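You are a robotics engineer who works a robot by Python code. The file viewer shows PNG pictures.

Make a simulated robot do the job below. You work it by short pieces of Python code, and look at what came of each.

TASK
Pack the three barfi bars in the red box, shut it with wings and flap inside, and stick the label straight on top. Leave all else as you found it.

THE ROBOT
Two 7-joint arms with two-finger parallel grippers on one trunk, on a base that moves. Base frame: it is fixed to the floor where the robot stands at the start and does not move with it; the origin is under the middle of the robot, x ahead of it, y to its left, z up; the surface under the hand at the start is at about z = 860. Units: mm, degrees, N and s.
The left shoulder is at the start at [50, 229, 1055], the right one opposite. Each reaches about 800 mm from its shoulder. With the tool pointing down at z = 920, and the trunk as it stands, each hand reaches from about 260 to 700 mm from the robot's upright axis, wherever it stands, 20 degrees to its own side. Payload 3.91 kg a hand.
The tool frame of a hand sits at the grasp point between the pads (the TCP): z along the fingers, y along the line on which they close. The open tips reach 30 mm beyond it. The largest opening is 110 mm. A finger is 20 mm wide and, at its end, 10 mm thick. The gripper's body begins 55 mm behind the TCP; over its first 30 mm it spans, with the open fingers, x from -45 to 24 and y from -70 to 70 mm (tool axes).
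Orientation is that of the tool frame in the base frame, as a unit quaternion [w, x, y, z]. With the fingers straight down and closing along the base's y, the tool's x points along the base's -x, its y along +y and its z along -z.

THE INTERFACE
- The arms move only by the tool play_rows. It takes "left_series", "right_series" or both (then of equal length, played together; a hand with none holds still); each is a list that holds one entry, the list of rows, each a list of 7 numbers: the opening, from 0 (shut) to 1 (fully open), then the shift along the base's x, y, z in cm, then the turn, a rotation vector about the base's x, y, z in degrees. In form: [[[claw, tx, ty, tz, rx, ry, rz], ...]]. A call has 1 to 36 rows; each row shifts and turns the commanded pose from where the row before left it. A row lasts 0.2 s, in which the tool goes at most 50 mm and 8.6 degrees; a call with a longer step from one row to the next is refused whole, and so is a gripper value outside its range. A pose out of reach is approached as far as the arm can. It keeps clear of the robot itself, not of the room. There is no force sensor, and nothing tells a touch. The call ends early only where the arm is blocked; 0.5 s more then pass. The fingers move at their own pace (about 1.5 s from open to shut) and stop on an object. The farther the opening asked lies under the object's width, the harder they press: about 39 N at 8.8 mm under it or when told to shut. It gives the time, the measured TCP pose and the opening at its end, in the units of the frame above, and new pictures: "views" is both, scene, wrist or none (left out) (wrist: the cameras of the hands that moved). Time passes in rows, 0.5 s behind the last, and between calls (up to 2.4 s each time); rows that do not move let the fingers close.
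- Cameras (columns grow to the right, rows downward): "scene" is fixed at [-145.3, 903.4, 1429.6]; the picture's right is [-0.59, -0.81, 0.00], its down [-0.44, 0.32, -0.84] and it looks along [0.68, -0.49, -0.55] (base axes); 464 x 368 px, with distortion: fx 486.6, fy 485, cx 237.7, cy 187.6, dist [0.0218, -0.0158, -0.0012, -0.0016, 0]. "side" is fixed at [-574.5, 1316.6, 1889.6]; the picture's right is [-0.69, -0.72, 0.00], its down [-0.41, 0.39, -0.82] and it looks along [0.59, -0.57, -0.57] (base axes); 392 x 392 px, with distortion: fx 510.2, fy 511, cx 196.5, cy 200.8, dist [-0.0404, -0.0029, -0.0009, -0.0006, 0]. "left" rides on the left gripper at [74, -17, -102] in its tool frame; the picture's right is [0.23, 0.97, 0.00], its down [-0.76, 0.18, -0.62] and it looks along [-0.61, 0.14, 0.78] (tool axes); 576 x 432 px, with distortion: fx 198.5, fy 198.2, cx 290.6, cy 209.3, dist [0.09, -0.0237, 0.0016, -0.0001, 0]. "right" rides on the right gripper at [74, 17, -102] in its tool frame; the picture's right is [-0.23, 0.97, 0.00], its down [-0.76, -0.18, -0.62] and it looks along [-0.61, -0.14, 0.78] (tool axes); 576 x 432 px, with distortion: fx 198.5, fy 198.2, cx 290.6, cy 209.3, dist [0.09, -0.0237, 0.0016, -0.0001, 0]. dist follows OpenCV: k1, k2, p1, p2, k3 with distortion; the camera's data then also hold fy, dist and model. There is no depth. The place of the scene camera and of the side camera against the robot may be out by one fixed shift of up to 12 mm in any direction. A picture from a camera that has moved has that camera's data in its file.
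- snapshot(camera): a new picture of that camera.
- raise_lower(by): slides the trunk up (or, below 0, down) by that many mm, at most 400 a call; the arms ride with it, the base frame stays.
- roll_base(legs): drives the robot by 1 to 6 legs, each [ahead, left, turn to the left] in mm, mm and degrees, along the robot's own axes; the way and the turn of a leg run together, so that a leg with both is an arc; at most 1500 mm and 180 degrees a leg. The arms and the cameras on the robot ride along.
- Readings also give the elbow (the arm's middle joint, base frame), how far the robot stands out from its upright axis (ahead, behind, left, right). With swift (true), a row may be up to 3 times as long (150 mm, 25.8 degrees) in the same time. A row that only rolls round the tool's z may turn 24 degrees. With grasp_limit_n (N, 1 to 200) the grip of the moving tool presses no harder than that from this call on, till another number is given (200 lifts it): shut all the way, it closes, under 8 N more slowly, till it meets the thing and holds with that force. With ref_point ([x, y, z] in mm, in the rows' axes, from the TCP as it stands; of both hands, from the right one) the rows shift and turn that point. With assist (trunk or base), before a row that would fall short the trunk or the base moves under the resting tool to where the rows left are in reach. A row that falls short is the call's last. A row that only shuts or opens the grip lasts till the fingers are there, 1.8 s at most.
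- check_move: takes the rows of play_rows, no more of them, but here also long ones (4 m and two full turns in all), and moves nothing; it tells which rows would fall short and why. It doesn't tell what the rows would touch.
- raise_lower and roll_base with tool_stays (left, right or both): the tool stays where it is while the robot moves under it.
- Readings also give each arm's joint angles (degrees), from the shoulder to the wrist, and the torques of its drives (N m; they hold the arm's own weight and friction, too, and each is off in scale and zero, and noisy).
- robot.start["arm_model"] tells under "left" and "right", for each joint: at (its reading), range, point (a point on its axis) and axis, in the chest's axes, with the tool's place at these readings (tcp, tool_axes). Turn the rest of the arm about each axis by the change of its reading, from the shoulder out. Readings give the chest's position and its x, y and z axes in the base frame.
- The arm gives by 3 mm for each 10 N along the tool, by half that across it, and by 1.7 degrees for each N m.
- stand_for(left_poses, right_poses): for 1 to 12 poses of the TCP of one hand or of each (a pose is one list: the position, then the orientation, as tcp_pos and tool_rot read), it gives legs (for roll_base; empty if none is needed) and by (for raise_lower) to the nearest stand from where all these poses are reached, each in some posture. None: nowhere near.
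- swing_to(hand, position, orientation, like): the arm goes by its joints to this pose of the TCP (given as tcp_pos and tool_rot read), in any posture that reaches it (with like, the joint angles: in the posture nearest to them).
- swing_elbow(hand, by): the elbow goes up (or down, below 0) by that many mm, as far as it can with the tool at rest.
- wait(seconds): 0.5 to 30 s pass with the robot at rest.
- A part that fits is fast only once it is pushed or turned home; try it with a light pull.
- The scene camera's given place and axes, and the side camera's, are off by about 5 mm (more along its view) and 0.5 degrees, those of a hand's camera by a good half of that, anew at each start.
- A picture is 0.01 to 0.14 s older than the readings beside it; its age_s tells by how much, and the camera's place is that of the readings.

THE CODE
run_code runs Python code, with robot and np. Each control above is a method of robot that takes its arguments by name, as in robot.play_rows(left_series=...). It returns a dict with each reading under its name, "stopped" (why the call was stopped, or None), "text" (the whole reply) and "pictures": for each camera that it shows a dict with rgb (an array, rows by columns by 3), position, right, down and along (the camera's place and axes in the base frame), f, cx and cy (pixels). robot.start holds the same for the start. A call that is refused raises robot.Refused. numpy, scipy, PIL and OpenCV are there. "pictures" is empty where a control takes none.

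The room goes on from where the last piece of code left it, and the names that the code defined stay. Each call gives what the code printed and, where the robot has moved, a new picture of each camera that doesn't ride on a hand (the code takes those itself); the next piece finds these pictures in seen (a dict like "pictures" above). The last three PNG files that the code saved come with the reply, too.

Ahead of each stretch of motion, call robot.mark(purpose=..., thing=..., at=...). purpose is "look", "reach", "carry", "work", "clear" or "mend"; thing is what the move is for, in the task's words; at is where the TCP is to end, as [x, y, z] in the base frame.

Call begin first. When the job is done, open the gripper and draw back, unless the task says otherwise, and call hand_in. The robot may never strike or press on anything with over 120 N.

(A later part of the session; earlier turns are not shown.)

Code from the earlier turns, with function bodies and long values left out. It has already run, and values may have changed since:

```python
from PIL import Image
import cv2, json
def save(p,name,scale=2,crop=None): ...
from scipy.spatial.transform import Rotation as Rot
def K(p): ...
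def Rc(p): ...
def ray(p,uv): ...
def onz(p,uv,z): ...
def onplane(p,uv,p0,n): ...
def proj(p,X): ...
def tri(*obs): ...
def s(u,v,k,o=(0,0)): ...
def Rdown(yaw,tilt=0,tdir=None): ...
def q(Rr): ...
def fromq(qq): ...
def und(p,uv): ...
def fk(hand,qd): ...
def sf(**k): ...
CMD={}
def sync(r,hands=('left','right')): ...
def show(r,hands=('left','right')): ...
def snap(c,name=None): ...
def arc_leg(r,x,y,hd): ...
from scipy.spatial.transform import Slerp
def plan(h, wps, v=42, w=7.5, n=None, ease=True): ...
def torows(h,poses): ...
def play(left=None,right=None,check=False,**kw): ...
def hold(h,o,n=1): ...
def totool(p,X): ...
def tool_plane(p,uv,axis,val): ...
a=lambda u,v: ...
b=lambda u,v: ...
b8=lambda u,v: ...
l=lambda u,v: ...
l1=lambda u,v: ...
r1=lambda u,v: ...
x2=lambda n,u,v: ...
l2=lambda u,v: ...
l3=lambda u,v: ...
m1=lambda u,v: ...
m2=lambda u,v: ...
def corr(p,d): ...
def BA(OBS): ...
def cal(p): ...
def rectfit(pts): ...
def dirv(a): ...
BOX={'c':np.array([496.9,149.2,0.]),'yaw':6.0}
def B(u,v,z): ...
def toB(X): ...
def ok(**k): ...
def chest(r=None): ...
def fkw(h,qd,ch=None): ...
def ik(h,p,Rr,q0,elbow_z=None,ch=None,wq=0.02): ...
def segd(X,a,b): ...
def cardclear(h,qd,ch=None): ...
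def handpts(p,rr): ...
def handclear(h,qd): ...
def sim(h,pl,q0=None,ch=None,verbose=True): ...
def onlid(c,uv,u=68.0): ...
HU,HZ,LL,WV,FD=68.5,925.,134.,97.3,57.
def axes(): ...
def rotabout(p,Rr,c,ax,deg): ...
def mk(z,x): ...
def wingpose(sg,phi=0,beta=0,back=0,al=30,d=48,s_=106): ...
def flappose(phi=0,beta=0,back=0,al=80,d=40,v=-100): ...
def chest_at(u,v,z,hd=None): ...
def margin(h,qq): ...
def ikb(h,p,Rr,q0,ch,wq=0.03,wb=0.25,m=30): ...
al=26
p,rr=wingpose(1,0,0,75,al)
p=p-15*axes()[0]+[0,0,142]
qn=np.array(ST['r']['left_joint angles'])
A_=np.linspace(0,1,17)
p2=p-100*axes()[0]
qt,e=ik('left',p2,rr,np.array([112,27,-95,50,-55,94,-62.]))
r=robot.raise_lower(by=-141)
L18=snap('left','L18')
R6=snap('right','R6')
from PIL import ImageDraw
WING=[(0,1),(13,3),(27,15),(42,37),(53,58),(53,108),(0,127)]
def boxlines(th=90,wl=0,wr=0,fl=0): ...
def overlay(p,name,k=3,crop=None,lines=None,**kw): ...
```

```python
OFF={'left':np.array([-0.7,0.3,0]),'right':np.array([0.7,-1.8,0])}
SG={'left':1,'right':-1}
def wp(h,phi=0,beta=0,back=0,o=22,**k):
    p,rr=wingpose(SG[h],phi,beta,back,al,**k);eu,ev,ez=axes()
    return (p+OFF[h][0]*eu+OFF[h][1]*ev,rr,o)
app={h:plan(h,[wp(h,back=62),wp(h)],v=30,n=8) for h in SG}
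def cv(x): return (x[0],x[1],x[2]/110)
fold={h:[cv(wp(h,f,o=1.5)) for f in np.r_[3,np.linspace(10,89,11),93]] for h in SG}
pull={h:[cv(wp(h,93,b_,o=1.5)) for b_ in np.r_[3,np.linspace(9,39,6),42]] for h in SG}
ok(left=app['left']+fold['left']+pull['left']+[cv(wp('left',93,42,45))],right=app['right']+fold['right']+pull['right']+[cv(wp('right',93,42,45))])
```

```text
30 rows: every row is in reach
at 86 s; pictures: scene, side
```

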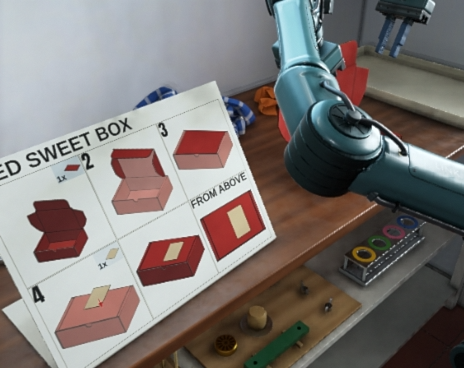

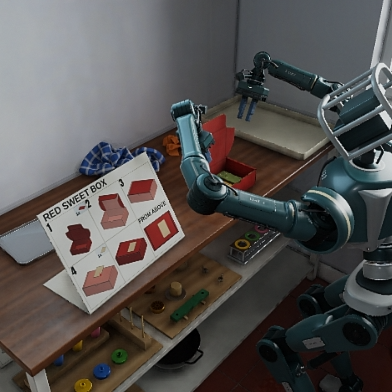

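```python
robot.mark(purpose='reach',thing='wings of the red box',at=wp('left')[0].tolist())
r=play(**app)
print(cardclear('left',r['left_joint angles']))
L19=snap('left','L19');overlay(L19,'left.png',3,(130,0,450,270))
R7=snap('right','R7');overlay(R7,'right.png',3,(130,0,450,270))
```

```text
NOTE ["left joints allow a turn about the tool's z of: [110.0, -250.0]", "right joints allow a turn about the tool's z of: [250.0, -110.0]"]
t 88.4 stopped None base [-35.9, 98.6, 6.2] chest [-36.9, 96.5, 1071.0]
left [ 548.1  301.7 1028.1] err [-1.1  1.3 -2.9] [ 0.2 -0.2 -0. ] open 22.1 elbow [256.7, 472.4, 1141.7] 
   q [104.4, 24.7, -93.2, 51.4, -58.6, 88.0, -61.3] tq [16.59, -1.3, 5.68, -0.41, 0.46, -0.12, 0.11]
right [ 582.4    8.1 1030.4] err [ 1.2 -1.3 -0.6] [-0.1 -0.1  0.2] open 22.8 elbow [328.9, -208.6, 1136.5] 
   q [103.1, 25.2, -89.7, 49.5, -61.3, 90.5, -62.6] tq [16.8, -0.96, 5.06, -2.29, 0.46, -0.33, 0.05]
[246, 105, 109, 198]
at 88 s; pictures: scene, side, left.png, right.png
```

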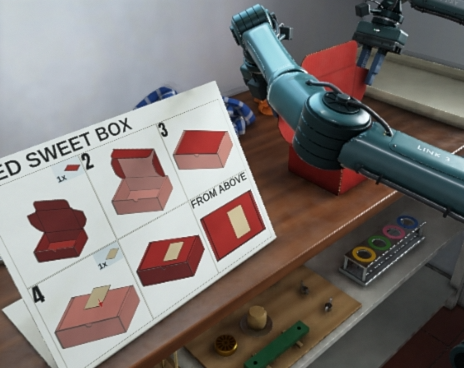

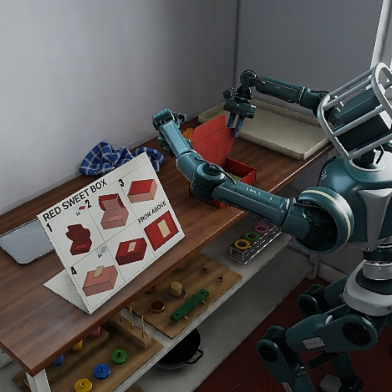

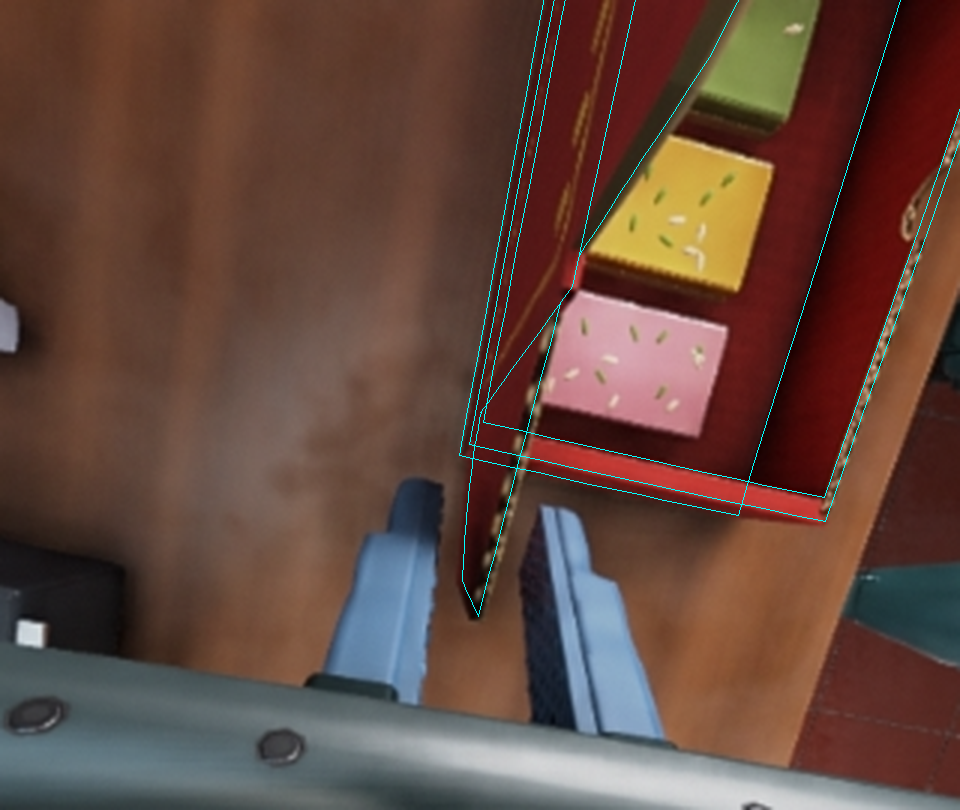

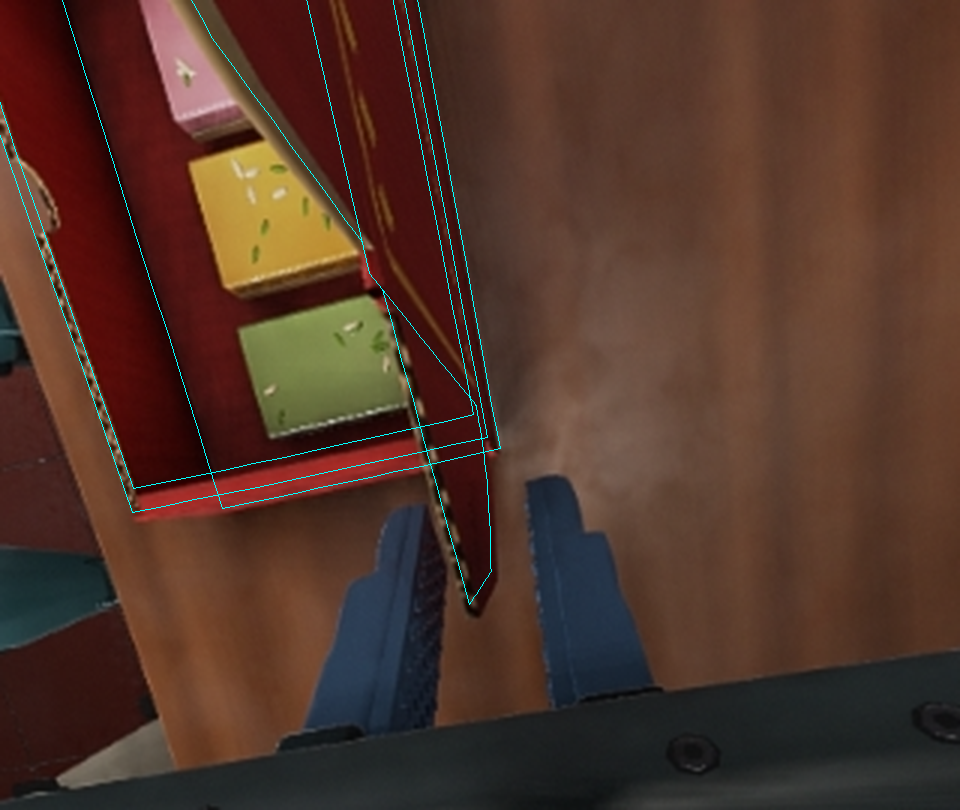

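```python
robot.mark(purpose='work',thing='wings of the red box',at=wp('left',93)[0].tolist())
r=play(left=hold('left',1.5),right=hold('right',1.5),grasp_limit_n=8)
if all(0.8<r[h+'_opening']<6 for h in SG):
    r=play(**fold)
L20=snap('left','L20');overlay(L20,'left.png',3,(100,0,480,270),wl=93,wr=93)
R8=snap('right','R8');overlay(R8,'right.png',3,(100,0,480,270),wl=93,wr=93)
save(snap('scene','S2'),'b.png',6,(250,20,440,210))
```

```text
NOTE ["left joints allow a turn about the tool's z of: [110.0, -250.0]", "right joints allow a turn about the tool's z of: [250.0, -110.0]"]
t 89.9 stopped None base [-35.9, 98.6, 6.2] chest [-36.9, 96.5, 1071.0]
left [ 548.3  301.5 1028.4] err [-0.9  1.1 -2.6] [ 0.2 -0.2 -0. ] open 2.6 elbow [255.3, 470.5, 1141.2] 
   q [104.4, 24.6, -93.2, 51.4, -58.6, 88.0, -61.3] tq [16.66, -1.15, 5.51, -0.08, 0.55, -0.11, 0.02]
right [ 582.3    8.  1030.6] err [ 1.1 -1.4 -0.4] [ 0.  -0.1  0.1] open 2.1 elbow [328.9, -208.6, 1136.5] 
   q [103.1, 25.2, -89.7, 49.5, -61.3, 90.5, -62.7] tq [17.22, -0.53, 4.82, -2.1, 0.42, -0.43, 0.12]
NOTE ["left joints allow a turn about the tool's z of: [230.0, -120.0]", "right joints allow a turn about the tool's z of: [120.0, -230.0]"]
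t 92.9 stopped None base [-35.9, 98.6, 6.2] chest [-37.3, 97.0, 1070.3]
left [ 506.   243.2 1027.7] err [-0.8 -1.9 -3.3] [ 0.2 -0.2 -0.2] open 2.6 elbow [223.6, 450.5, 1232.5] 
   q [125.3, 21.5, -115.6, 88.9, -81.0, 69.4, 66.2] tq [13.93, 0.49, 5.87, -3.38, -0.52, 0.3, 0.13]
right [ 529.5   54.5 1030.9] err [ 1.3 -0.2 -0.1] [ 0.2 -0.4  0.1] open 2.8 elbow [299.8, -214.4, 1209.9] 
   q [120.5, 25.5, -108.7, 89.4, -86.4, 74.1, 65.4] tq [13.59, 0.39, 4.15, -4.91, -0.54, 0.29, 0.34]
at 93 s; pictures: scene, side, left.png, right.png, b.png
```

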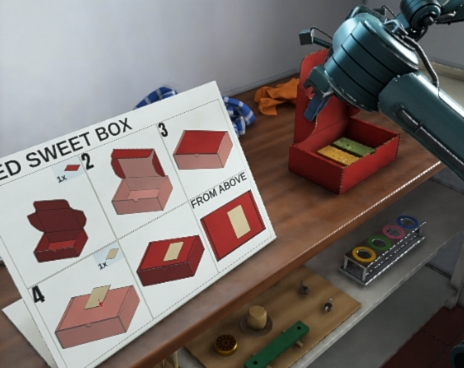

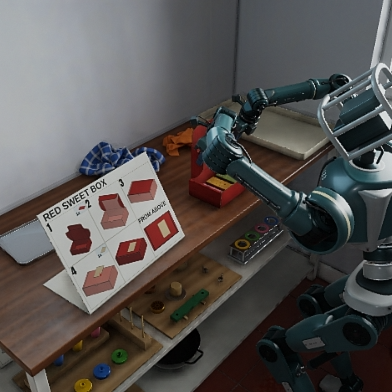

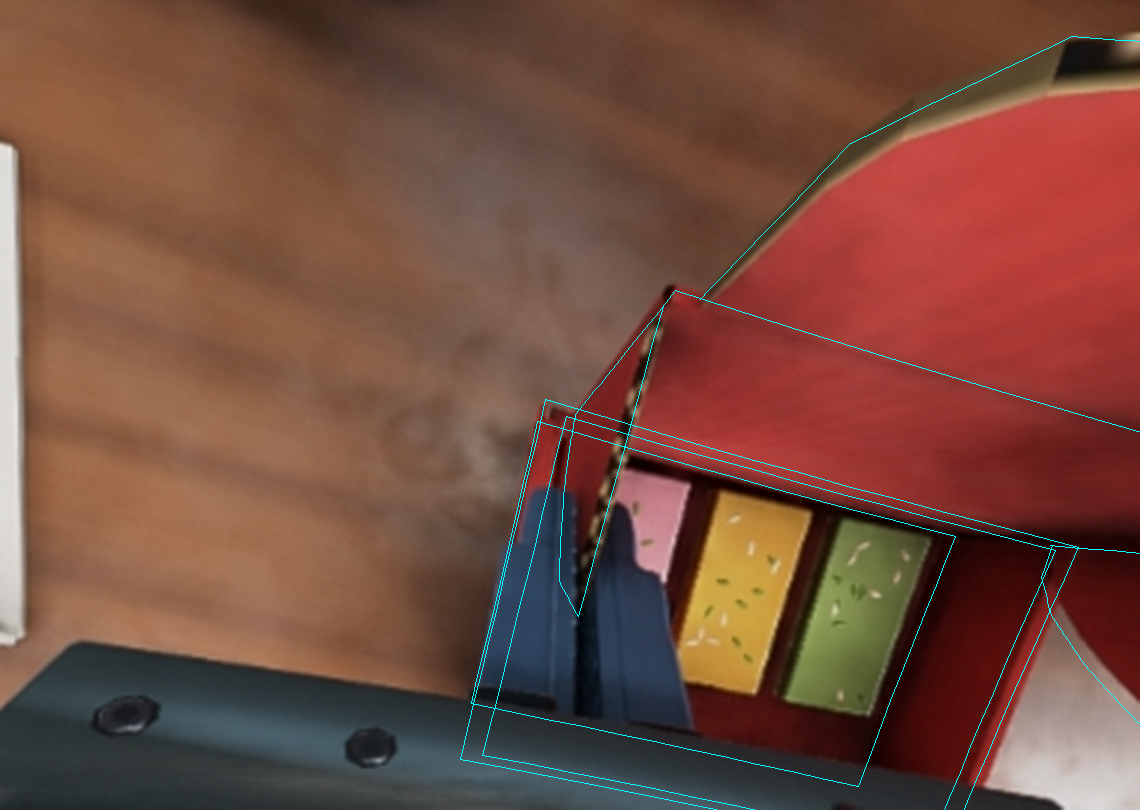

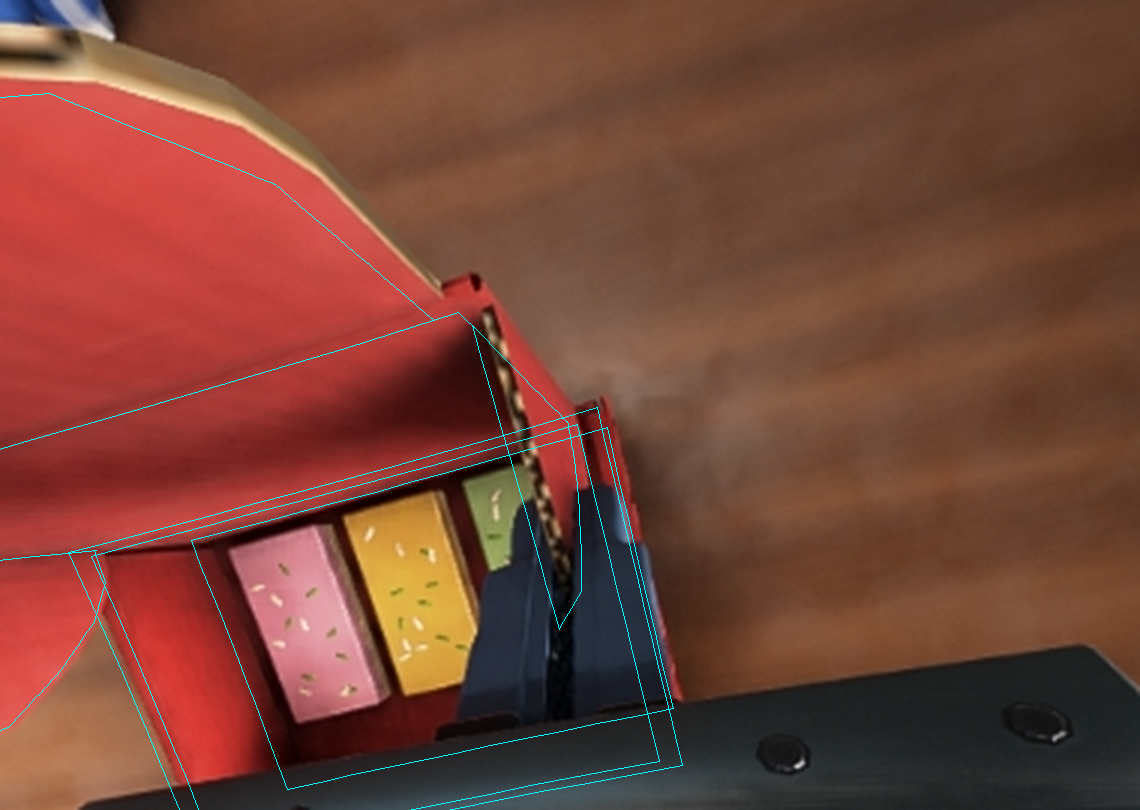

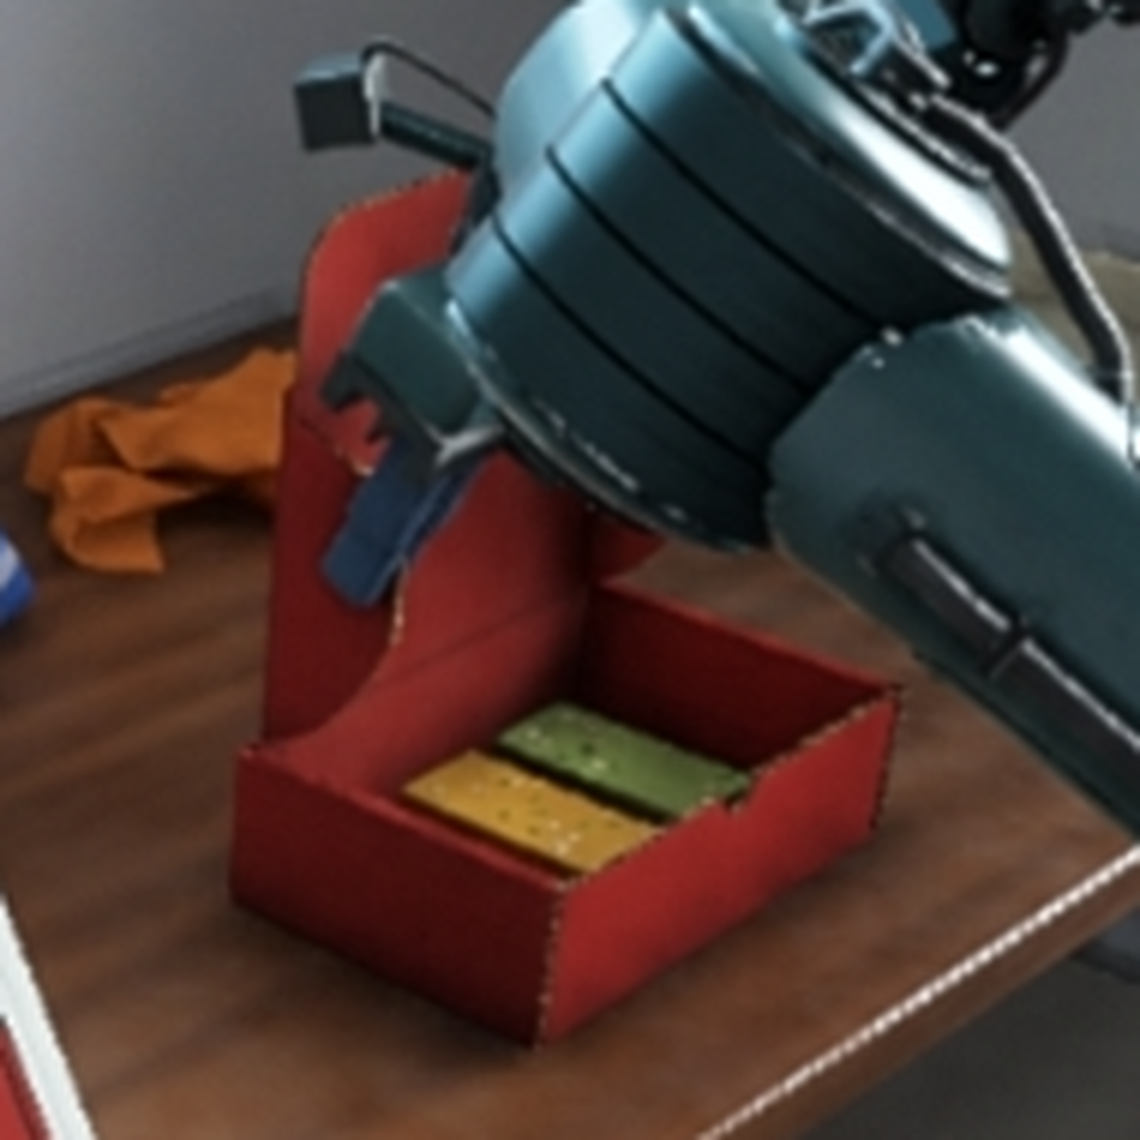

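```python
robot.mark(purpose='work',thing='lid and wings of the red box',at=wp('left',93,42)[0].tolist())
assert ok(**pull)
r=play(**pull)
L21=snap('left','L21');overlay(L21,'left.png',3,(100,0,480,270),wl=93,wr=93,th=48)
R9=snap('right','R9');overlay(R9,'right.png',3,(100,0,480,270),wl=93,wr=93,th=48)
overlay(snap('scene','S3'),'b.png',6,(250,20,440,210),wl=93,wr=93,th=48)
```

```text
8 rows: every row is in reach
NOTE ["left joints allow a turn about the tool's z of: [320.0, -80.0]", "right joints allow a turn about the tool's z of: [80.0, -320.0]"]
t 94.8 stopped None base [-35.9, 98.6, 6.2] chest [-36.1, 97.7, 1071.0]
left [448. 239. 971.] err [-0.5 -0.  -0.7] [ 0.4 -0.  -0.3] open 3.1 elbow [227.3, 449.1, 1225.3] 
   q [124.3, 20.1, -130.7, 127.2, -148.0, 77.4, 129.2] tq [10.53, 0.17, 4.95, -0.9, -0.17, 0.64, 0.22]
right [469.7  49.  971.6] err [-0.2  0.5 -0.1] [ 0.1 -0.   0.5] open 2.8 elbow [305.1, -231.6, 1184.0] 
   q [116.7, 28.5, -123.5, 128.2, -152.4, 80.8, 120.4] tq [11.51, -0.32, 4.18, -2.95, 0.01, 0.64, 0.09]
at 95 s; pictures: scene, side, left.png, right.png, b.png
```

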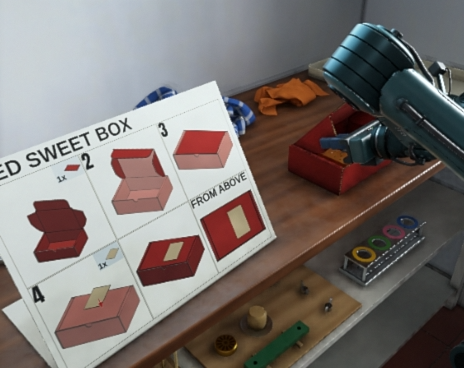

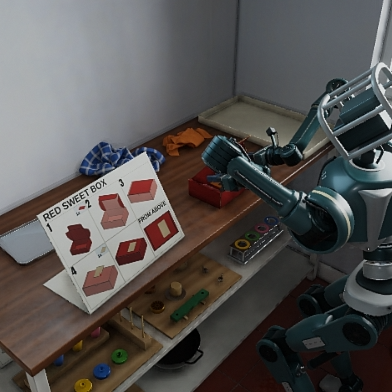

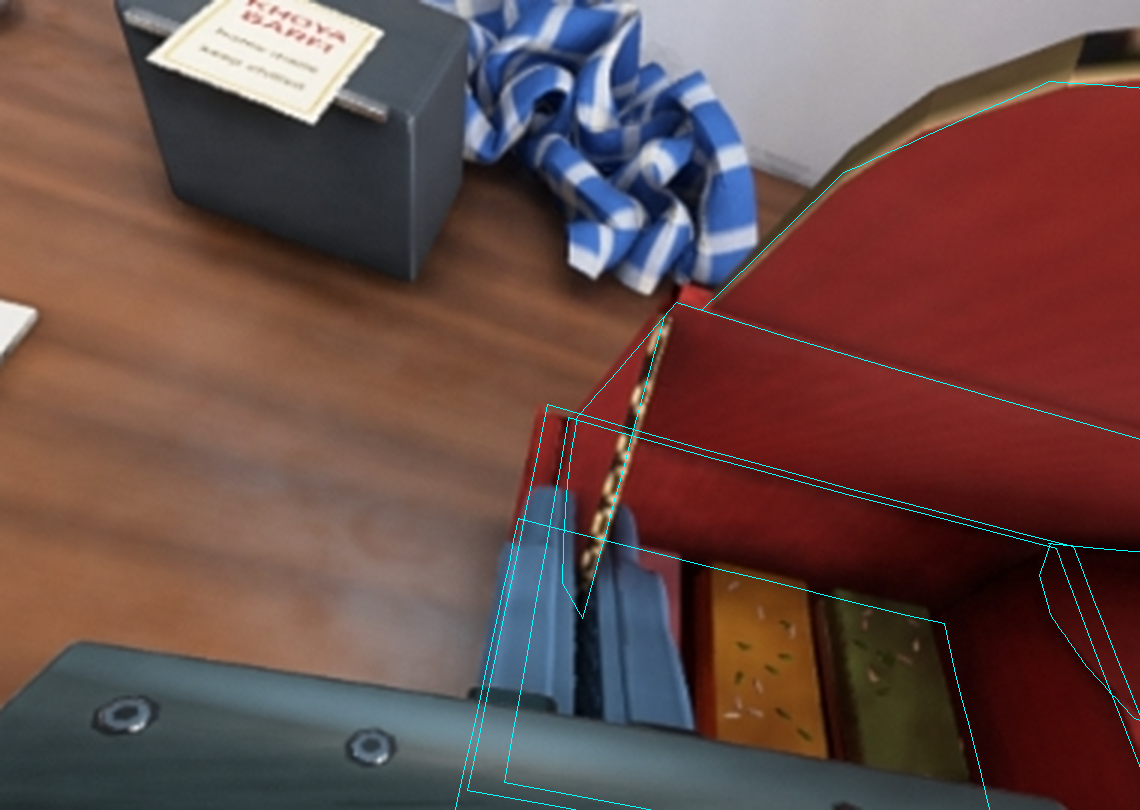

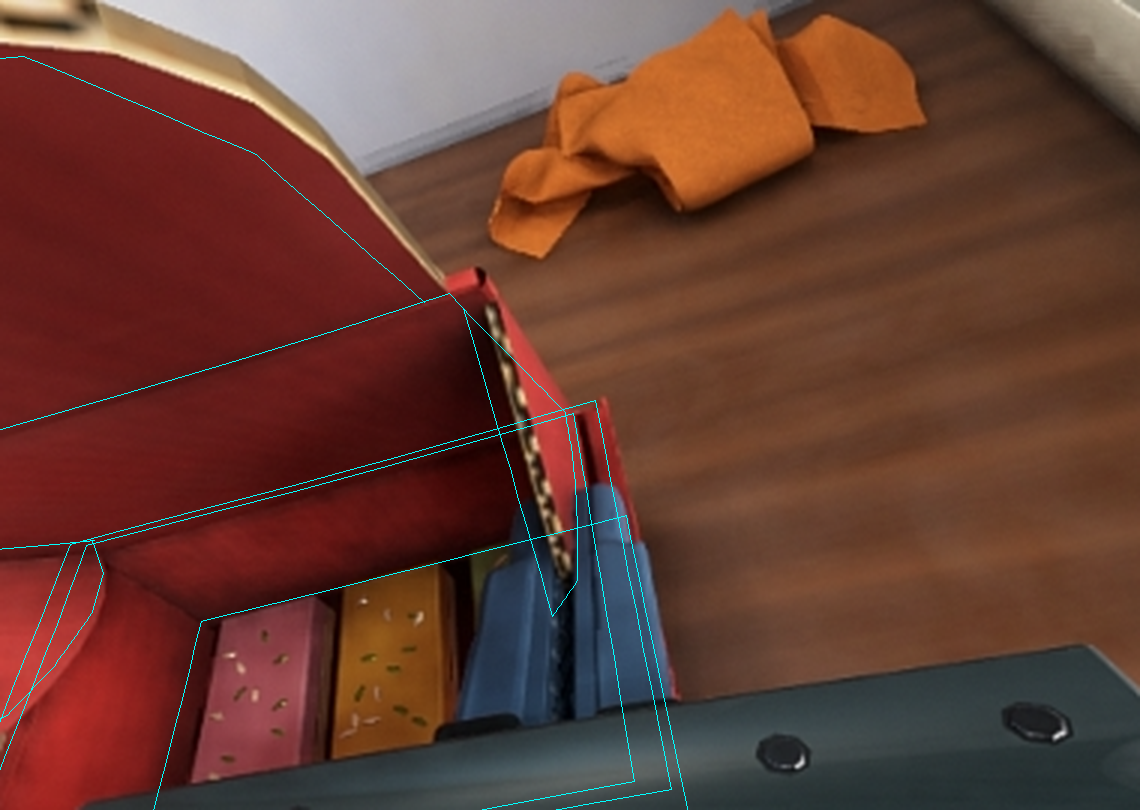

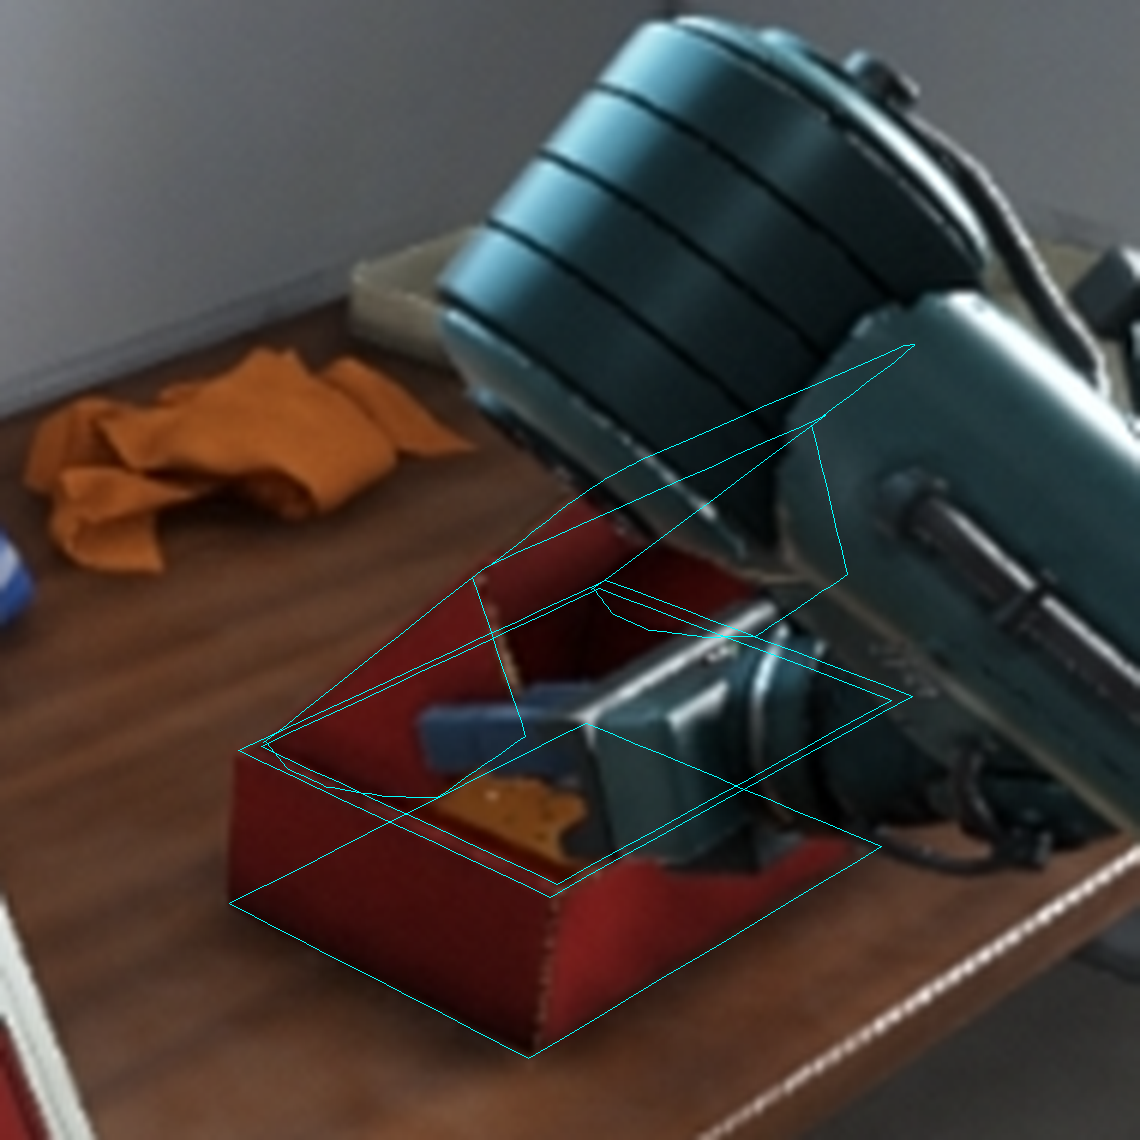

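```python
c9r=cal(R9);c21=cal(L21)
def onlidplane(c,uv,th):
    eu,ev,ez=axes();n=np.sin(np.radians(th))*eu+np.cos(np.radians(th))*ez
    X=onplane(c,uv,B(HU,0,HZ),n);b_=toB(X);return np.array([b_[1],np.hypot(b_[0]-HU,b_[2]-HZ)])
print('R flap root',onlidplane(c9r,s(445,285,3,(100,0)),48),'R corner',onlidplane(c9r,s(484,272,3,(100,0)),48))
print('L flap root',onlidplane(c21,s(710,303,3,(100,0)),48),'L corner',onlidplane(c21,s(680,288,3,(100,0)),48))
print('back corners',toB(onz(c9r,s(604,398,3,(100,0)),925)),toB(onz(c21,s(540,407,3,(100,0)),925)))
def fp(phi=0,th=48,back=0,o=20,al_=90,d=40,v=-105.5):
    p,rr=flappose(phi,90-th,back,al_,d,v);return (p+1.5*axes()[0],rr,o)
for al_ in (90,80,100):
    pr=plan('right',[wp('right',93,42,0,o=14)],n=1)+plan('right',[wp('right',93,42,50,o=18),(B(-110,-150,1020),Slerp([0,1],Rot.concatenate([wp('right',93,42)[1],fp(al_=al_)[1]]))(0.5),20),fp(back=45,al_=al_),fp(al_=al_)])
    fo=[cv(fp(f,48,al_=al_,o=1.5)) for f in np.linspace(19,95,5)]
    print(al_,len(pr));ok(right=pr+fo)
    if al_==90: _=sim('right',pr+fo)
```

```text
R flap root [-97.8 137.3] R corner [-103.4  137.3]
L flap root [ 93.4 137.7] L corner [ 98.4 139.4]
back corners [  70.1 -111.8  925. ] [ 68.1 111.1 925. ]
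90 19
24 rows: right hand would fall short: row 5, 6, 7, 8, 9, 10, 11, 12, 13, 14, 15, 16, 17, 18, 19, 20, 21, 22, 23, 24 (row 5: joint 4, 5 at its end (1 is at the shoulder); short by 4.0 mm and 3.0 degrees; another posture of the arm reaches the last pose; with assist the robot looks for a place from which the rows are in reach)
[469.9  48.5 971.7] [ 116.8   28.3 -123.3  128.1 -151.7   81.3  120.4] 0.0 [ 306.5 -228.8 1187.6] [695, 448, 404, 411] 334
[446.1  47.2 980.7] [ 118.4   28.4 -122.   132.7 -149.6   85.   121.5] 0.0 [ 302.9 -229.3 1195. ] [695, 458, 403, 418] 339
[421.9  43.5 992.5] [ 120.5   29.5 -121.2  138.1 -149.3   87.4  121.9] 0.0 [ 296.2 -235.7 1203.4] [695, 478, 405, 432] 350
[416.3  36.7 998.6] [ 122.2   34.2 -125.   142.  -158.2   83.2  119.3] 0.0 [ 284.7 -259.8 1203. ] [695, 501, 409, 447] 366
[ 411.9   27.4 1003.2] [ 135.5   30.1 -139.3  144.  -164.    73.9  128.5] 8.4 [ 255.7 -246.2 1256.3] [695, 520, 413, 459] 371
[ 408.5   16.8 1006.9] [  28.1   35.6  -27.   144.  -164.    73.6   32.7] 20.1 [ 192.6 -282.2  852.4] [695, 556, 425, 487] 385
[ 406.1    6.3 1009.9] [  23.9   44.3  -26.6  144.  -164.    58.9   33.7] 15.1 [ 168.5 -322.   869.6] [695, 569, 429, 499] 391
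[ 404.5   -2.9 1012.8] [  21.5   56.   -25.2  144.  -159.9   44.3   35.6] 8.8 [ 147.3 -366.7  909.9] [695, 594, 438, 519] 404
[ 403.6   -9.5 1016. ] [  18.1   63.7  -22.6  143.5 -156.9   32.4   34.3] 0.0 [ 129.4 -390.8  939.4] [695, 612, 444, 535] 413
[ 403.3  -12.2 1019.7] [  19.5   70.4  -24.9  140.3 -152.9   19.3   31.2] 0.0 [ 123.  -406.4  971.6] [695, 625, 445, 546] 417
[ 406.1  -12.1 1024.6] [  30.7   76.1  -37.1  136.1 -147.2    7.    26.1] 0.0 [ 127.1 -414.9 1005.1] [695, 634, 444, 554] 420
[ 414.1  -11.9 1030.4] [  58.9   79.2  -66.2  130.4 -160.8   -5.3   39.9] 0.0 [ 139.3 -416.5 1038.5] [695, 641, 442, 560] 422
[ 425.5  -11.5 1036.6] [  79.2   77.4  -86.3  123.7 -164.   -16.1   42.1] 0.0 [ 155.  -412.  1055.9] [695, 647, 441, 565] 425
[ 438.3  -10.9 1042.7] [  92.8   73.8 -100.   116.2 -164.   -26.7   40.9] 0.0 [ 174.3 -403.8 1072.7] [695, 651, 440, 570] 427
[ 450.6   -9.9 1047.9] [ 100.    69.1 -107.5  108.5 -164.   -37.    39.3] 0.0 [ 195.  -392.2 1087.3] [695, 654, 438, 574] 430
[ 460.4   -8.6 1051.9] [ 103.8   64.2 -111.9  100.9 -164.   -46.9   37.4] 0.0 [ 215.3 -378.1 1099.8] [695, 655, 437, 577] 432
[ 466.    -6.9 1054.1] [ 106.    59.4 -115.1   94.  -164.   -56.1   35. ] 0.0 [ 233.6 -362.8 1110.6] [695, 654, 435, 580] 435
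[ 464.8   12.6 1054.3] [ 105.4   56.1 -114.4   92.7 -164.   -56.7   33.8] 0.0 [ 246.9 -350.7 1112.8] [695, 634, 416, 563] 416
[ 461.8   38.7 1054.3] [ 104.7   53.5 -113.4   94.2 -162.7  -52.8   32.9] 0.0 [ 257.  -340.8 1113.8] [695, 608, 390, 537] 390
[ 453.7   37.9 1044. ] [ 102.6   54.9 -112.1   96.2 -164.   -51.7   13.2] 0.0 [ 253.2 -345.9 1105.9] [695, 608, 390, 536] 388
[ 449.3   37.4 1031.5] [ 101.2   55.4 -112.2   97.1 -164.   -51.3   -7.6] 0.0 [ 252.2 -347.7 1100.6] [695, 607, 389, 531] 385
[ 449.2   37.4 1018.3] [  99.3   55.2 -112.2   96.8 -164.   -51.5  -28.3] 0.0 [ 253.7 -346.9 1094.6] [695, 606, 388, 525] 383
[ 453.3   37.8 1005.8] [  97.3   54.4 -111.9   95.2 -164.   -52.1  -48.7] 0.0 [ 257.7 -343.6 1088.6] [695, 605, 386, 518] 382
[461.3  38.7 995.3] [  95.5   53.  -111.5   92.6 -164.   -53.3  -68.6] 0.0 [ 263.5 -338.  1083. ] [695, 604, 385, 513] 383
80 19
24 rows: right hand would fall short: row 6, 7, 8, 9, 10, 11, 12, 13, 14, 15, 16, 17, 18, 19, 20, 24 (row 6: joint 4, 5 at its end (1 is at the shoulder); short by 14.0 mm and 8.0 degrees; another posture of the arm reaches the last pose; with assist the robot looks for a place from which the rows are in reach)
100 20
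25 rows: right hand would fall short: row 5, 6, 7, 8, 9, 10, 11, 12, 13, 14, 15, 16, 17, 18, 19, 20, 21, 22, 23, 24, 25 (row 5: joint 4, 5 at its end (1 is at the shoulder); short by 4.0 mm and 3.0 degrees; another posture of the arm reaches the last pose; with assist the robot looks for a place from which the rows are in reach)
at 95 s; pictures: scene, side
```

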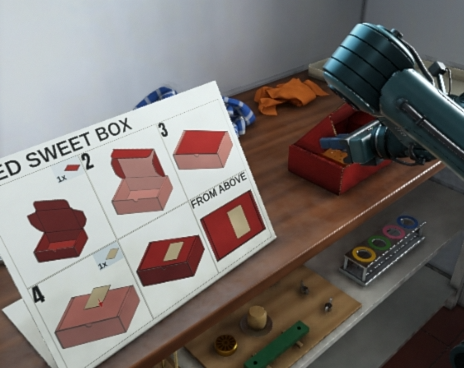

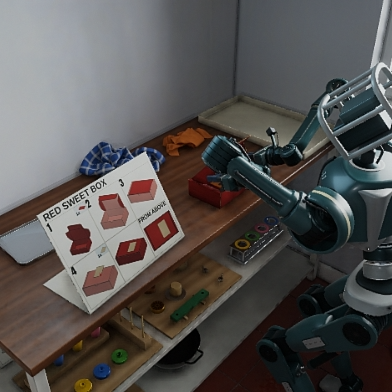

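```python
FLIP=Rot.from_euler('z',180,degrees=True)
def fp(phi=0,th=48,back=0,o=20,al_=90,d=40,v=-106):
    p,rr=flappose(phi,90-th,back,al_,d,v);return (p+1.5*axes()[0],rr*FLIP,o)
Ra,Re=wp('right',93,42)[1],fp()[1]
sl=Slerp([0,1],Rot.concatenate([Ra,Re]));print(np.degrees((Re*Ra.inv()).magnitude()))
Ab=np.array(axes())
for t_ in (.25,.5,.75): print(t_,(Ab@sl(t_).apply([0,0,1])).round(2).tolist(),(Ab@sl(t_).apply([1,0,0])).round(2).tolist())
pr=plan('right',[wp('right',93,42,0,o=14)],n=1)+plan('right',[wp('right',93,42,42,o=18),(B(-82,-150,995),sl(0.1),20),(B(-62,-175,1025),sl(0.5),20),fp(back=48),fp()])
fo=[cv(fp(f,48-f/95*6,o=1.5)) for f in np.linspace(19,95,5)]
ok(right=pr+fo);_=sim('right',pr+fo)
```

```text
134.78826636935327
0.25 [0.72, 0.28, -0.63] [0.69, -0.36, 0.63]
0.5 [0.44, 0.63, -0.64] [0.88, -0.46, 0.14]
0.75 [0.17, 0.9, -0.41] [0.87, -0.33, -0.37]
28 rows: every row is in reach
[469.9  48.5 971.7] [ 116.8   28.3 -123.3  128.1 -151.7   81.3  120.4] 0.0 [ 306.5 -228.8 1187.6] [695, 448, 404, 411] 334
[444.9  47.7 980.8] [ 118.4   28.2 -121.9  132.8 -149.5   85.3  121.6] 0.0 [ 303.1 -228.6 1195.2] [695, 458, 402, 418] 338
[431.1  36.6 990. ] [ 120.5   32.5 -120.5  136.6 -146.7   83.6  121.3] 0.0 [ 291.4 -250.2 1199.6] [695, 480, 412, 438] 354
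[431.1  -1.  993.5] [ 123.4   45.6 -121.5  139.7 -144.7   73.4  116.4] 0.0 [ 256.5 -311.8 1188.3] [695, 526, 448, 484] 394
[431.4 -12.9 997.3] [ 125.2   52.3 -120.7  139.2 -138.6   65.4  112.5] 0.0 [ 233.9 -339.8 1179.8] [695, 548, 458, 506] 411
[ 433.2  -18.3 1001.5] [ 126.6   56.8 -119.9  137.4 -130.9   58.5  108.2] 0.0 [ 217.6 -356.7 1172.9] [695, 564, 462, 521] 421
[ 436.1  -22.8 1005.6] [ 127.6   60.3 -119.2  134.7 -122.    52.4  102.8] 0.0 [ 204.6 -369.  1166.1] [695, 579, 465, 535] 426
[ 439.8  -26.3 1009.7] [ 127.9   62.9 -118.6  131.4 -111.8   47.6   96.3] 0.0 [ 195.4 -377.3 1159.8] [695, 593, 466, 547] 430
[ 443.9  -28.9 1013.8] [ 127.4   64.8 -117.5  127.7 -100.6   44.1   88.9] 0.0 [ 189.8 -382.8 1153.6] [695, 606, 467, 559] 433
[ 447.8  -30.7 1017.8] [ 125.8   66.  -115.8  123.8  -88.9   42.2   81.1] 0.0 [ 187.5 -386.1 1147.2] [695, 617, 467, 568] 436
[ 451.3  -31.7 1021.6] [ 123.3   66.8 -113.5  119.9  -77.4   41.6   73.5] 0.0 [ 187.5 -387.9 1140.6] [695, 628, 467, 577] 438
[ 453.8  -32.  1025.3] [ 120.3   67.2 -110.9  116.1  -66.6   42.1   66.9] 0.0 [ 189.2 -388.6 1134. ] [695, 637, 466, 583] 440
[ 455.7  -31.8 1029. ] [ 117.    67.3 -108.2  112.5  -56.7   43.4   61.3] 0.0 [ 192.  -388.5 1127.5] [695, 646, 464, 589] 442
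[ 457.7  -31.3 1033.1] [ 113.6   67.1 -105.7  108.9  -47.5   45.2   56.6] 0.0 [ 195.8 -387.4 1121.4] [695, 653, 462, 593] 443
[ 459.7  -30.3 1037.3] [ 110.3   66.6 -103.4  105.5  -39.2   47.3   53. ] 0.0 [ 200.5 -385.6 1115.5] [695, 659, 460, 596] 444
[ 461.5  -28.8 1041.4] [ 107.1   65.9 -101.3  102.3  -31.5   49.5   50.2] 0.0 [ 205.8 -383.2 1109.6] [695, 664, 458, 596] 445
[ 463.2  -26.8 1045.2] [103.9  65.  -99.5  99.4 -24.4  51.7  48.2] 0.0 [ 211.5 -380.3 1103.5] [695, 667, 455, 595] 445
[ 464.6  -24.1 1048.6] [100.8  64.  -97.9  96.8 -17.8  53.8  46.8] 0.0 [ 217.3 -377.  1097. ] [695, 668, 452, 592] 445
[ 465.7  -20.6 1051.4] [ 97.7  63.  -96.4  94.6 -11.5  55.6  45.8] 0.0 [ 223.2 -373.4 1089.9] [695, 667, 449, 586] 444
[ 466.5  -16.4 1053.3] [ 94.5  61.8 -95.1  92.9  -5.5  57.2  45.1] 0.0 [ 229.  -369.4 1082.2] [695, 664, 445, 579] 442
[ 466.9  -11.3 1054.2] [ 91.3  60.6 -93.8  91.6   0.2  58.5  44.5] 0.0 [ 234.5 -365.2 1073.6] [695, 659, 440, 569] 439
[ 464.6   13.4 1054.3] [ 90.2  58.1 -93.3  92.8   2.1  55.2  44.2] 0.0 [ 244.8 -356.5 1070.5] [695, 633, 415, 542] 415
[ 461.9   38.2 1054.3] [ 90.1  55.6 -93.1  94.2   2.3  51.4  44.1] 0.0 [ 254.7 -347.2 1070.3] [695, 609, 391, 517] 390
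[ 451.3   37.1 1041.3] [ 85.   57.1 -88.6  96.8  -1.   50.2  24.6] 0.0 [ 248.1 -353.  1055.3] [695, 608, 391, 517] 389
[ 445.    36.5 1026. ] [ 79.5  57.7 -84.1  98.1  -4.1  49.7   4.7] 0.0 [ 243.5 -355.5 1039.7] [695, 607, 390, 518] 386
[ 443.6   36.3 1010. ] [ 73.9  57.4 -79.6  98.   -7.3  50.  -15.2] 0.0 [ 241.3 -354.8 1023.6] [695, 606, 388, 518] 383
[447.1  36.7 995.1] [ 68.8  56.1 -75.1  96.4 -10.6  50.9 -34.8] 0.0 [ 241.4 -350.7 1007.5] [695, 605, 386, 519] 382
[454.7  37.5 982.7] [ 64.5  54.  -70.7  93.8 -14.1  52.5 -54. ] 0.0 [ 243.6 -343.8  992. ] [695, 604, 385, 520] 383
at 95 s; pictures: scene, side
```

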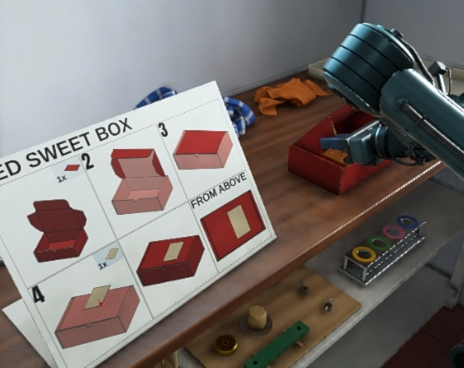

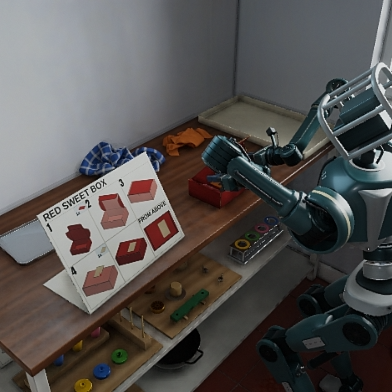

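```python
from matplotlib.path import Path as MP
```

```text
Traceback (most recent call last):
  File "code56", line 2, in <module>
    from matplotlib.path import Path as MP
ModuleNotFoundError: No module named 'matplotlib'
at 95 s; pictures: none, as the robot has not moved
```

```python
def polyfill(poly,step=3):
    poly=np.array(poly,np.float32);lo,hi=poly.min(0),poly.max(0)
    G=[(a_,b_) for a_ in np.arange(lo[0],hi[0]+.1,step) for b_ in np.arange(lo[1],hi[1]+.1,step) if cv2.pointPolygonTest(poly,(float(a_),float(b_)),False)>=0]
    for a_,b_ in zip(poly,np.roll(poly,-1,0)): G+=list(np.linspace(a_,b_,int(np.linalg.norm(b_-a_)/2)+2))
    return np.array(G,float)
WG=polyfill(WING);FG=polyfill([(-93.5,0),(-93.5,38),(-88,52),(-75,FD),(75,FD),(88,52),(93.5,38),(93.5,0)]);LG=polyfill([(-WV,0),(-WV,LL),(WV,LL),(WV,0)],5)
def Bv(U): return BOX['c']+np.asarray(U)@np.array(axes())
def boxcloud(th,w=90,fl=0):
    t,w_,f=np.radians([th,w,fl]);sdir=np.array([-np.cos(t),0,np.sin(t)]);nin=np.array([-np.sin(t),0,-np.cos(t)]);H=np.array([HU,0,HZ]);V=np.array([0,1.,0])
    out={'lid':H+LG[:,:1]*V+LG[:,1:]*sdir,'flap':H+LL*sdir+FG[:,:1]*V+FG[:,1:]*(np.cos(f)*sdir+np.sin(f)*nin)}
    out['wings']=np.vstack([H+sg*WV*V+WG[:,1:]*sdir+WG[:,:1]*(np.cos(w_)*sg*V+np.sin(w_)*nin) for sg in(1,-1)])
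    out['walls']=np.array([(u,v,z) for z in (865,880,895,910,923.5) for u in np.arange(-69,70,3) for v in(-107,-102,102,107)]+[(u,v,z) for z in(865,880,895,910,923.5) for u in(-69,69) for v in np.arange(-107,108,3)],float)
    return {k:Bv(x) for k,x in out.items()}
def handboxes(h,o):
    cy=-17 if h=='left' else 17;g=o/2
    Bx={'body':[(-45,-70,-135),(24,70,-55)],'cam':[(58,cy-24,-128),(100,cy+24,-85)],'brk':[(20,cy-12,-140),(70,cy+12,-105)],'wrist':[(-42,-42,-232),(42,42,-135)]}
    for n,sg in(('f+',1),('f-',-1)):
        Bx[n+'tip']=[(-10,min(sg*g,sg*(g+10)),5),(10,max(sg*g,sg*(g+10)),30)]
        Bx[n]=[(-10,min(sg*g,sg*(g+15)),-55),(10,max(sg*g,sg*(g+15)),5)]
    return Bx
def clear(h,pose,cl):
    p,rr,o=pose;res=[]
    for k,X in cl.items():
        T=rr.inv().apply(X-p)
        for n,(lo,hi) in handboxes(h,o*110).items():
            res.append((np.linalg.norm(np.maximum(0,np.maximum(np.array(lo)-T,T-np.array(hi))),axis=1).min()-1.6,k,n))
    zmin=min((p+rr.apply([[x,y,z] for x in(lo[0],hi[0]) for y in(lo[1],hi[1]) for z in(lo[2],hi[2])]))[:,2].min() for lo,hi in handboxes(h,o*110).values())
    res.sort();return [(round(d,1),k,n) for d,k,n in res[:3]],round(zmin)
def seq(h,*parts):
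    keep=list(CMD[h]);out=[]
    for pt in parts:
        x=pt() if callable(pt) else pt;out+=x;CMD[h]=list(x[-1])
    CMD[h]=keep;return out
pr=seq('right',[cv(wp('right',93,42,0,o=14)),cv(wp('right',93,42,18,o=14)),cv(wp('right',93,42,42,o=16))],lambda:plan('right',[(B(-82,-145,995),sl(0.08),20),(B(-62,-178,1025),sl(0.5),20),fp(back=46)],ease=False))
cl=boxcloud(48,90,0)
for x in pr+[cv(fp())]: print(toB(x[0]),*clear('right',x,cl))
ok(right=pr+[cv(fp())]+fo)
```

```text
[-37.3 -96.6 971.7] [(np.float64(4.4), 'wings', 'f+'), (np.float64(4.4), 'wings', 'f+tip'), (np.float64(5.0), 'wings', 'f-tip')] 948
[-54.  -96.2 978.4] [(np.float64(4.4), 'wings', 'f+tip'), (np.float64(5.4), 'wings', 'f-tip'), (np.float64(8.7), 'wings', 'f+')] 955
[-76.3 -95.6 987.4] [(np.float64(8.5), 'wings', 'f+tip'), (np.float64(10.0), 'wings', 'f-tip'), (np.float64(31.5), 'wings', 'f+')] 964
[ -81.  -135.8  992.8] [(np.float64(21.2), 'wings', 'f-tip'), (np.float64(40.6), 'wings', 'f-'), (np.float64(46.1), 'lid', 'f-tip')] 968
[ -82.2 -149.7  997.6] [(np.float64(32.9), 'wings', 'f-tip'), (np.float64(50.6), 'wings', 'f-'), (np.float64(51.2), 'lid', 'f-tip')] 969
[ -81.2 -157.2 1002. ] [(np.float64(39.1), 'wings', 'f-tip'), (np.float64(53.3), 'lid', 'f-tip'), (np.float64(56.1), 'flap', 'f-tip')] 971
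[ -78.8 -163.5 1006.2] [(np.float64(43.9), 'wings', 'f-tip'), (np.float64(54.8), 'lid', 'f-tip'), (np.float64(57.8), 'flap', 'f-tip')] 973
[ -75.5 -168.7 1010.2] [(np.float64(47.3), 'wings', 'f-tip'), (np.float64(55.7), 'lid', 'f-tip'), (np.float64(58.8), 'flap', 'f-tip')] 975
[ -71.7 -172.6 1014. ] [(np.float64(49.8), 'wings', 'f-tip'), (np.float64(56.0), 'lid', 'f-tip'), (np.float64(59.2), 'flap', 'f-tip')] 978
[ -67.9 -175.5 1017.7] [(np.float64(51.5), 'wings', 'f-tip'), (np.float64(55.7), 'lid', 'f-tip'), (np.float64(58.7), 'flap', 'f-tip')] 981
[ -64.5 -177.3 1021.4] [(np.float64(52.8), 'wings', 'f-tip'), (np.float64(54.6), 'lid', 'f-tip'), (np.float64(56.9), 'flap', 'f-tip')] 985
[ -62. -178. 1025.] [(np.float64(53.2), 'lid', 'f-tip'), (np.float64(53.7), 'wings', 'f-tip'), (np.float64(54.2), 'flap', 'f-tip')] 989
[ -60.  -177.9 1028.6] [(np.float64(51.3), 'flap', 'f-tip'), (np.float64(52.0), 'lid', 'f-tip'), (np.float64(54.1), 'wings', 'f-tip')] 994
[ -58.1 -177.3 1032. ] [(np.float64(48.5), 'flap', 'f-tip'), (np.float64(51.0), 'lid', 'f-tip'), (np.float64(53.8), 'wings', 'f-tip')] 998
[ -56.2 -176.1 1035.5] [(np.float64(45.7), 'flap', 'f-tip'), (np.float64(50.0), 'lid', 'f-tip'), (np.float64(53.0), 'wings', 'f-tip')] 1000
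[ -54.3 -174.2 1038.8] [(np.float64(43.1), 'flap', 'f-tip'), (np.float64(49.0), 'lid', 'f-tip'), (np.float64(51.9), 'wings', 'f-tip')] 997
[ -52.5 -171.5 1042.1] [(np.float64(40.7), 'flap', 'f-tip'), (np.float64(47.5), 'lid', 'f-tip'), (np.float64(50.7), 'wings', 'f-tip')] 994
[ -50.8 -168.  1045.3] [(np.float64(38.6), 'flap', 'f-tip'), (np.float64(45.3), 'lid', 'f-tip'), (np.float64(48.7), 'wings', 'f-tip')] 984
[ -49.2 -163.6 1048.4] [(np.float64(36.4), 'flap', 'f-tip'), (np.float64(42.4), 'lid', 'f-tip'), (np.float64(43.0), 'flap', 'f+tip')] 973
[ -47.7 -158.3 1051.4] [(np.float64(33.1), 'flap', 'f-tip'), (np.float64(36.1), 'flap', 'f+tip'), (np.float64(39.8), 'lid', 'f-tip')] 962
[ -46.4 -152.  1054.3] [(np.float64(28.3), 'flap', 'f+tip'), (np.float64(29.0), 'flap', 'f-tip'), (np.float64(37.5), 'lid', 'f+tip')] 953
[ -46.4 -106.  1054.3] [(np.float64(7.3), 'flap', 'f+tip'), (np.float64(9.5), 'flap', 'f-tip'), (np.float64(10.0), 'flap', 'f+')] 953
27 rows: every row is in reach
at 95 s; pictures: scene, side
```

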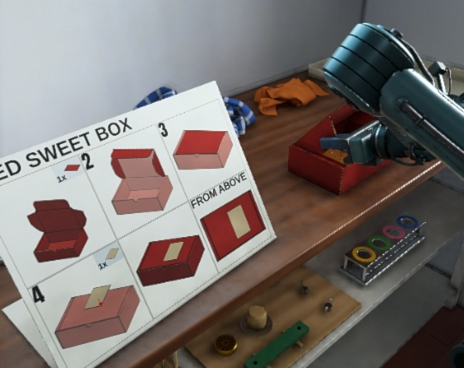

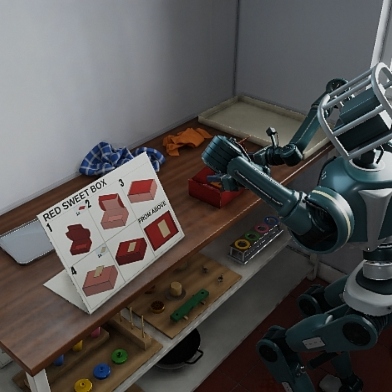

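```python
robot.mark(purpose='reach',thing='flap of the red box',at=fp()[0].tolist())
r=play(right=pr)
R10=snap('right','R10');overlay(R10,'right.png',3,(100,0,480,270),wl=93,wr=90,th=48)
L22=snap('left','L22');overlay(L22,'left.png',3,(100,0,480,270),wl=93,wr=90,th=48)
```

```text
NOTE ["right joints allow a turn about the tool's z of: [150.0, -260.0]"]
t 99.6 stopped None base [-35.9, 98.6, 6.2] chest [-35.8, 97.0, 1070.0]
right [ 466.7   -8.  1053.1] err [ 0.  -0.5 -1.2] [ 0.3 -0.4 -0.1] open 20.0 elbow [236.2, -361.7, 1073.5] 
   q [92.1, 59.9, -96.0, 91.3, 3.8, 58.6, 42.5] tq [12.21, -0.95, 6.51, -1.27, 0.95, -0.13, 0.13]
at 100 s; pictures: scene, side, right.png, left.png
```

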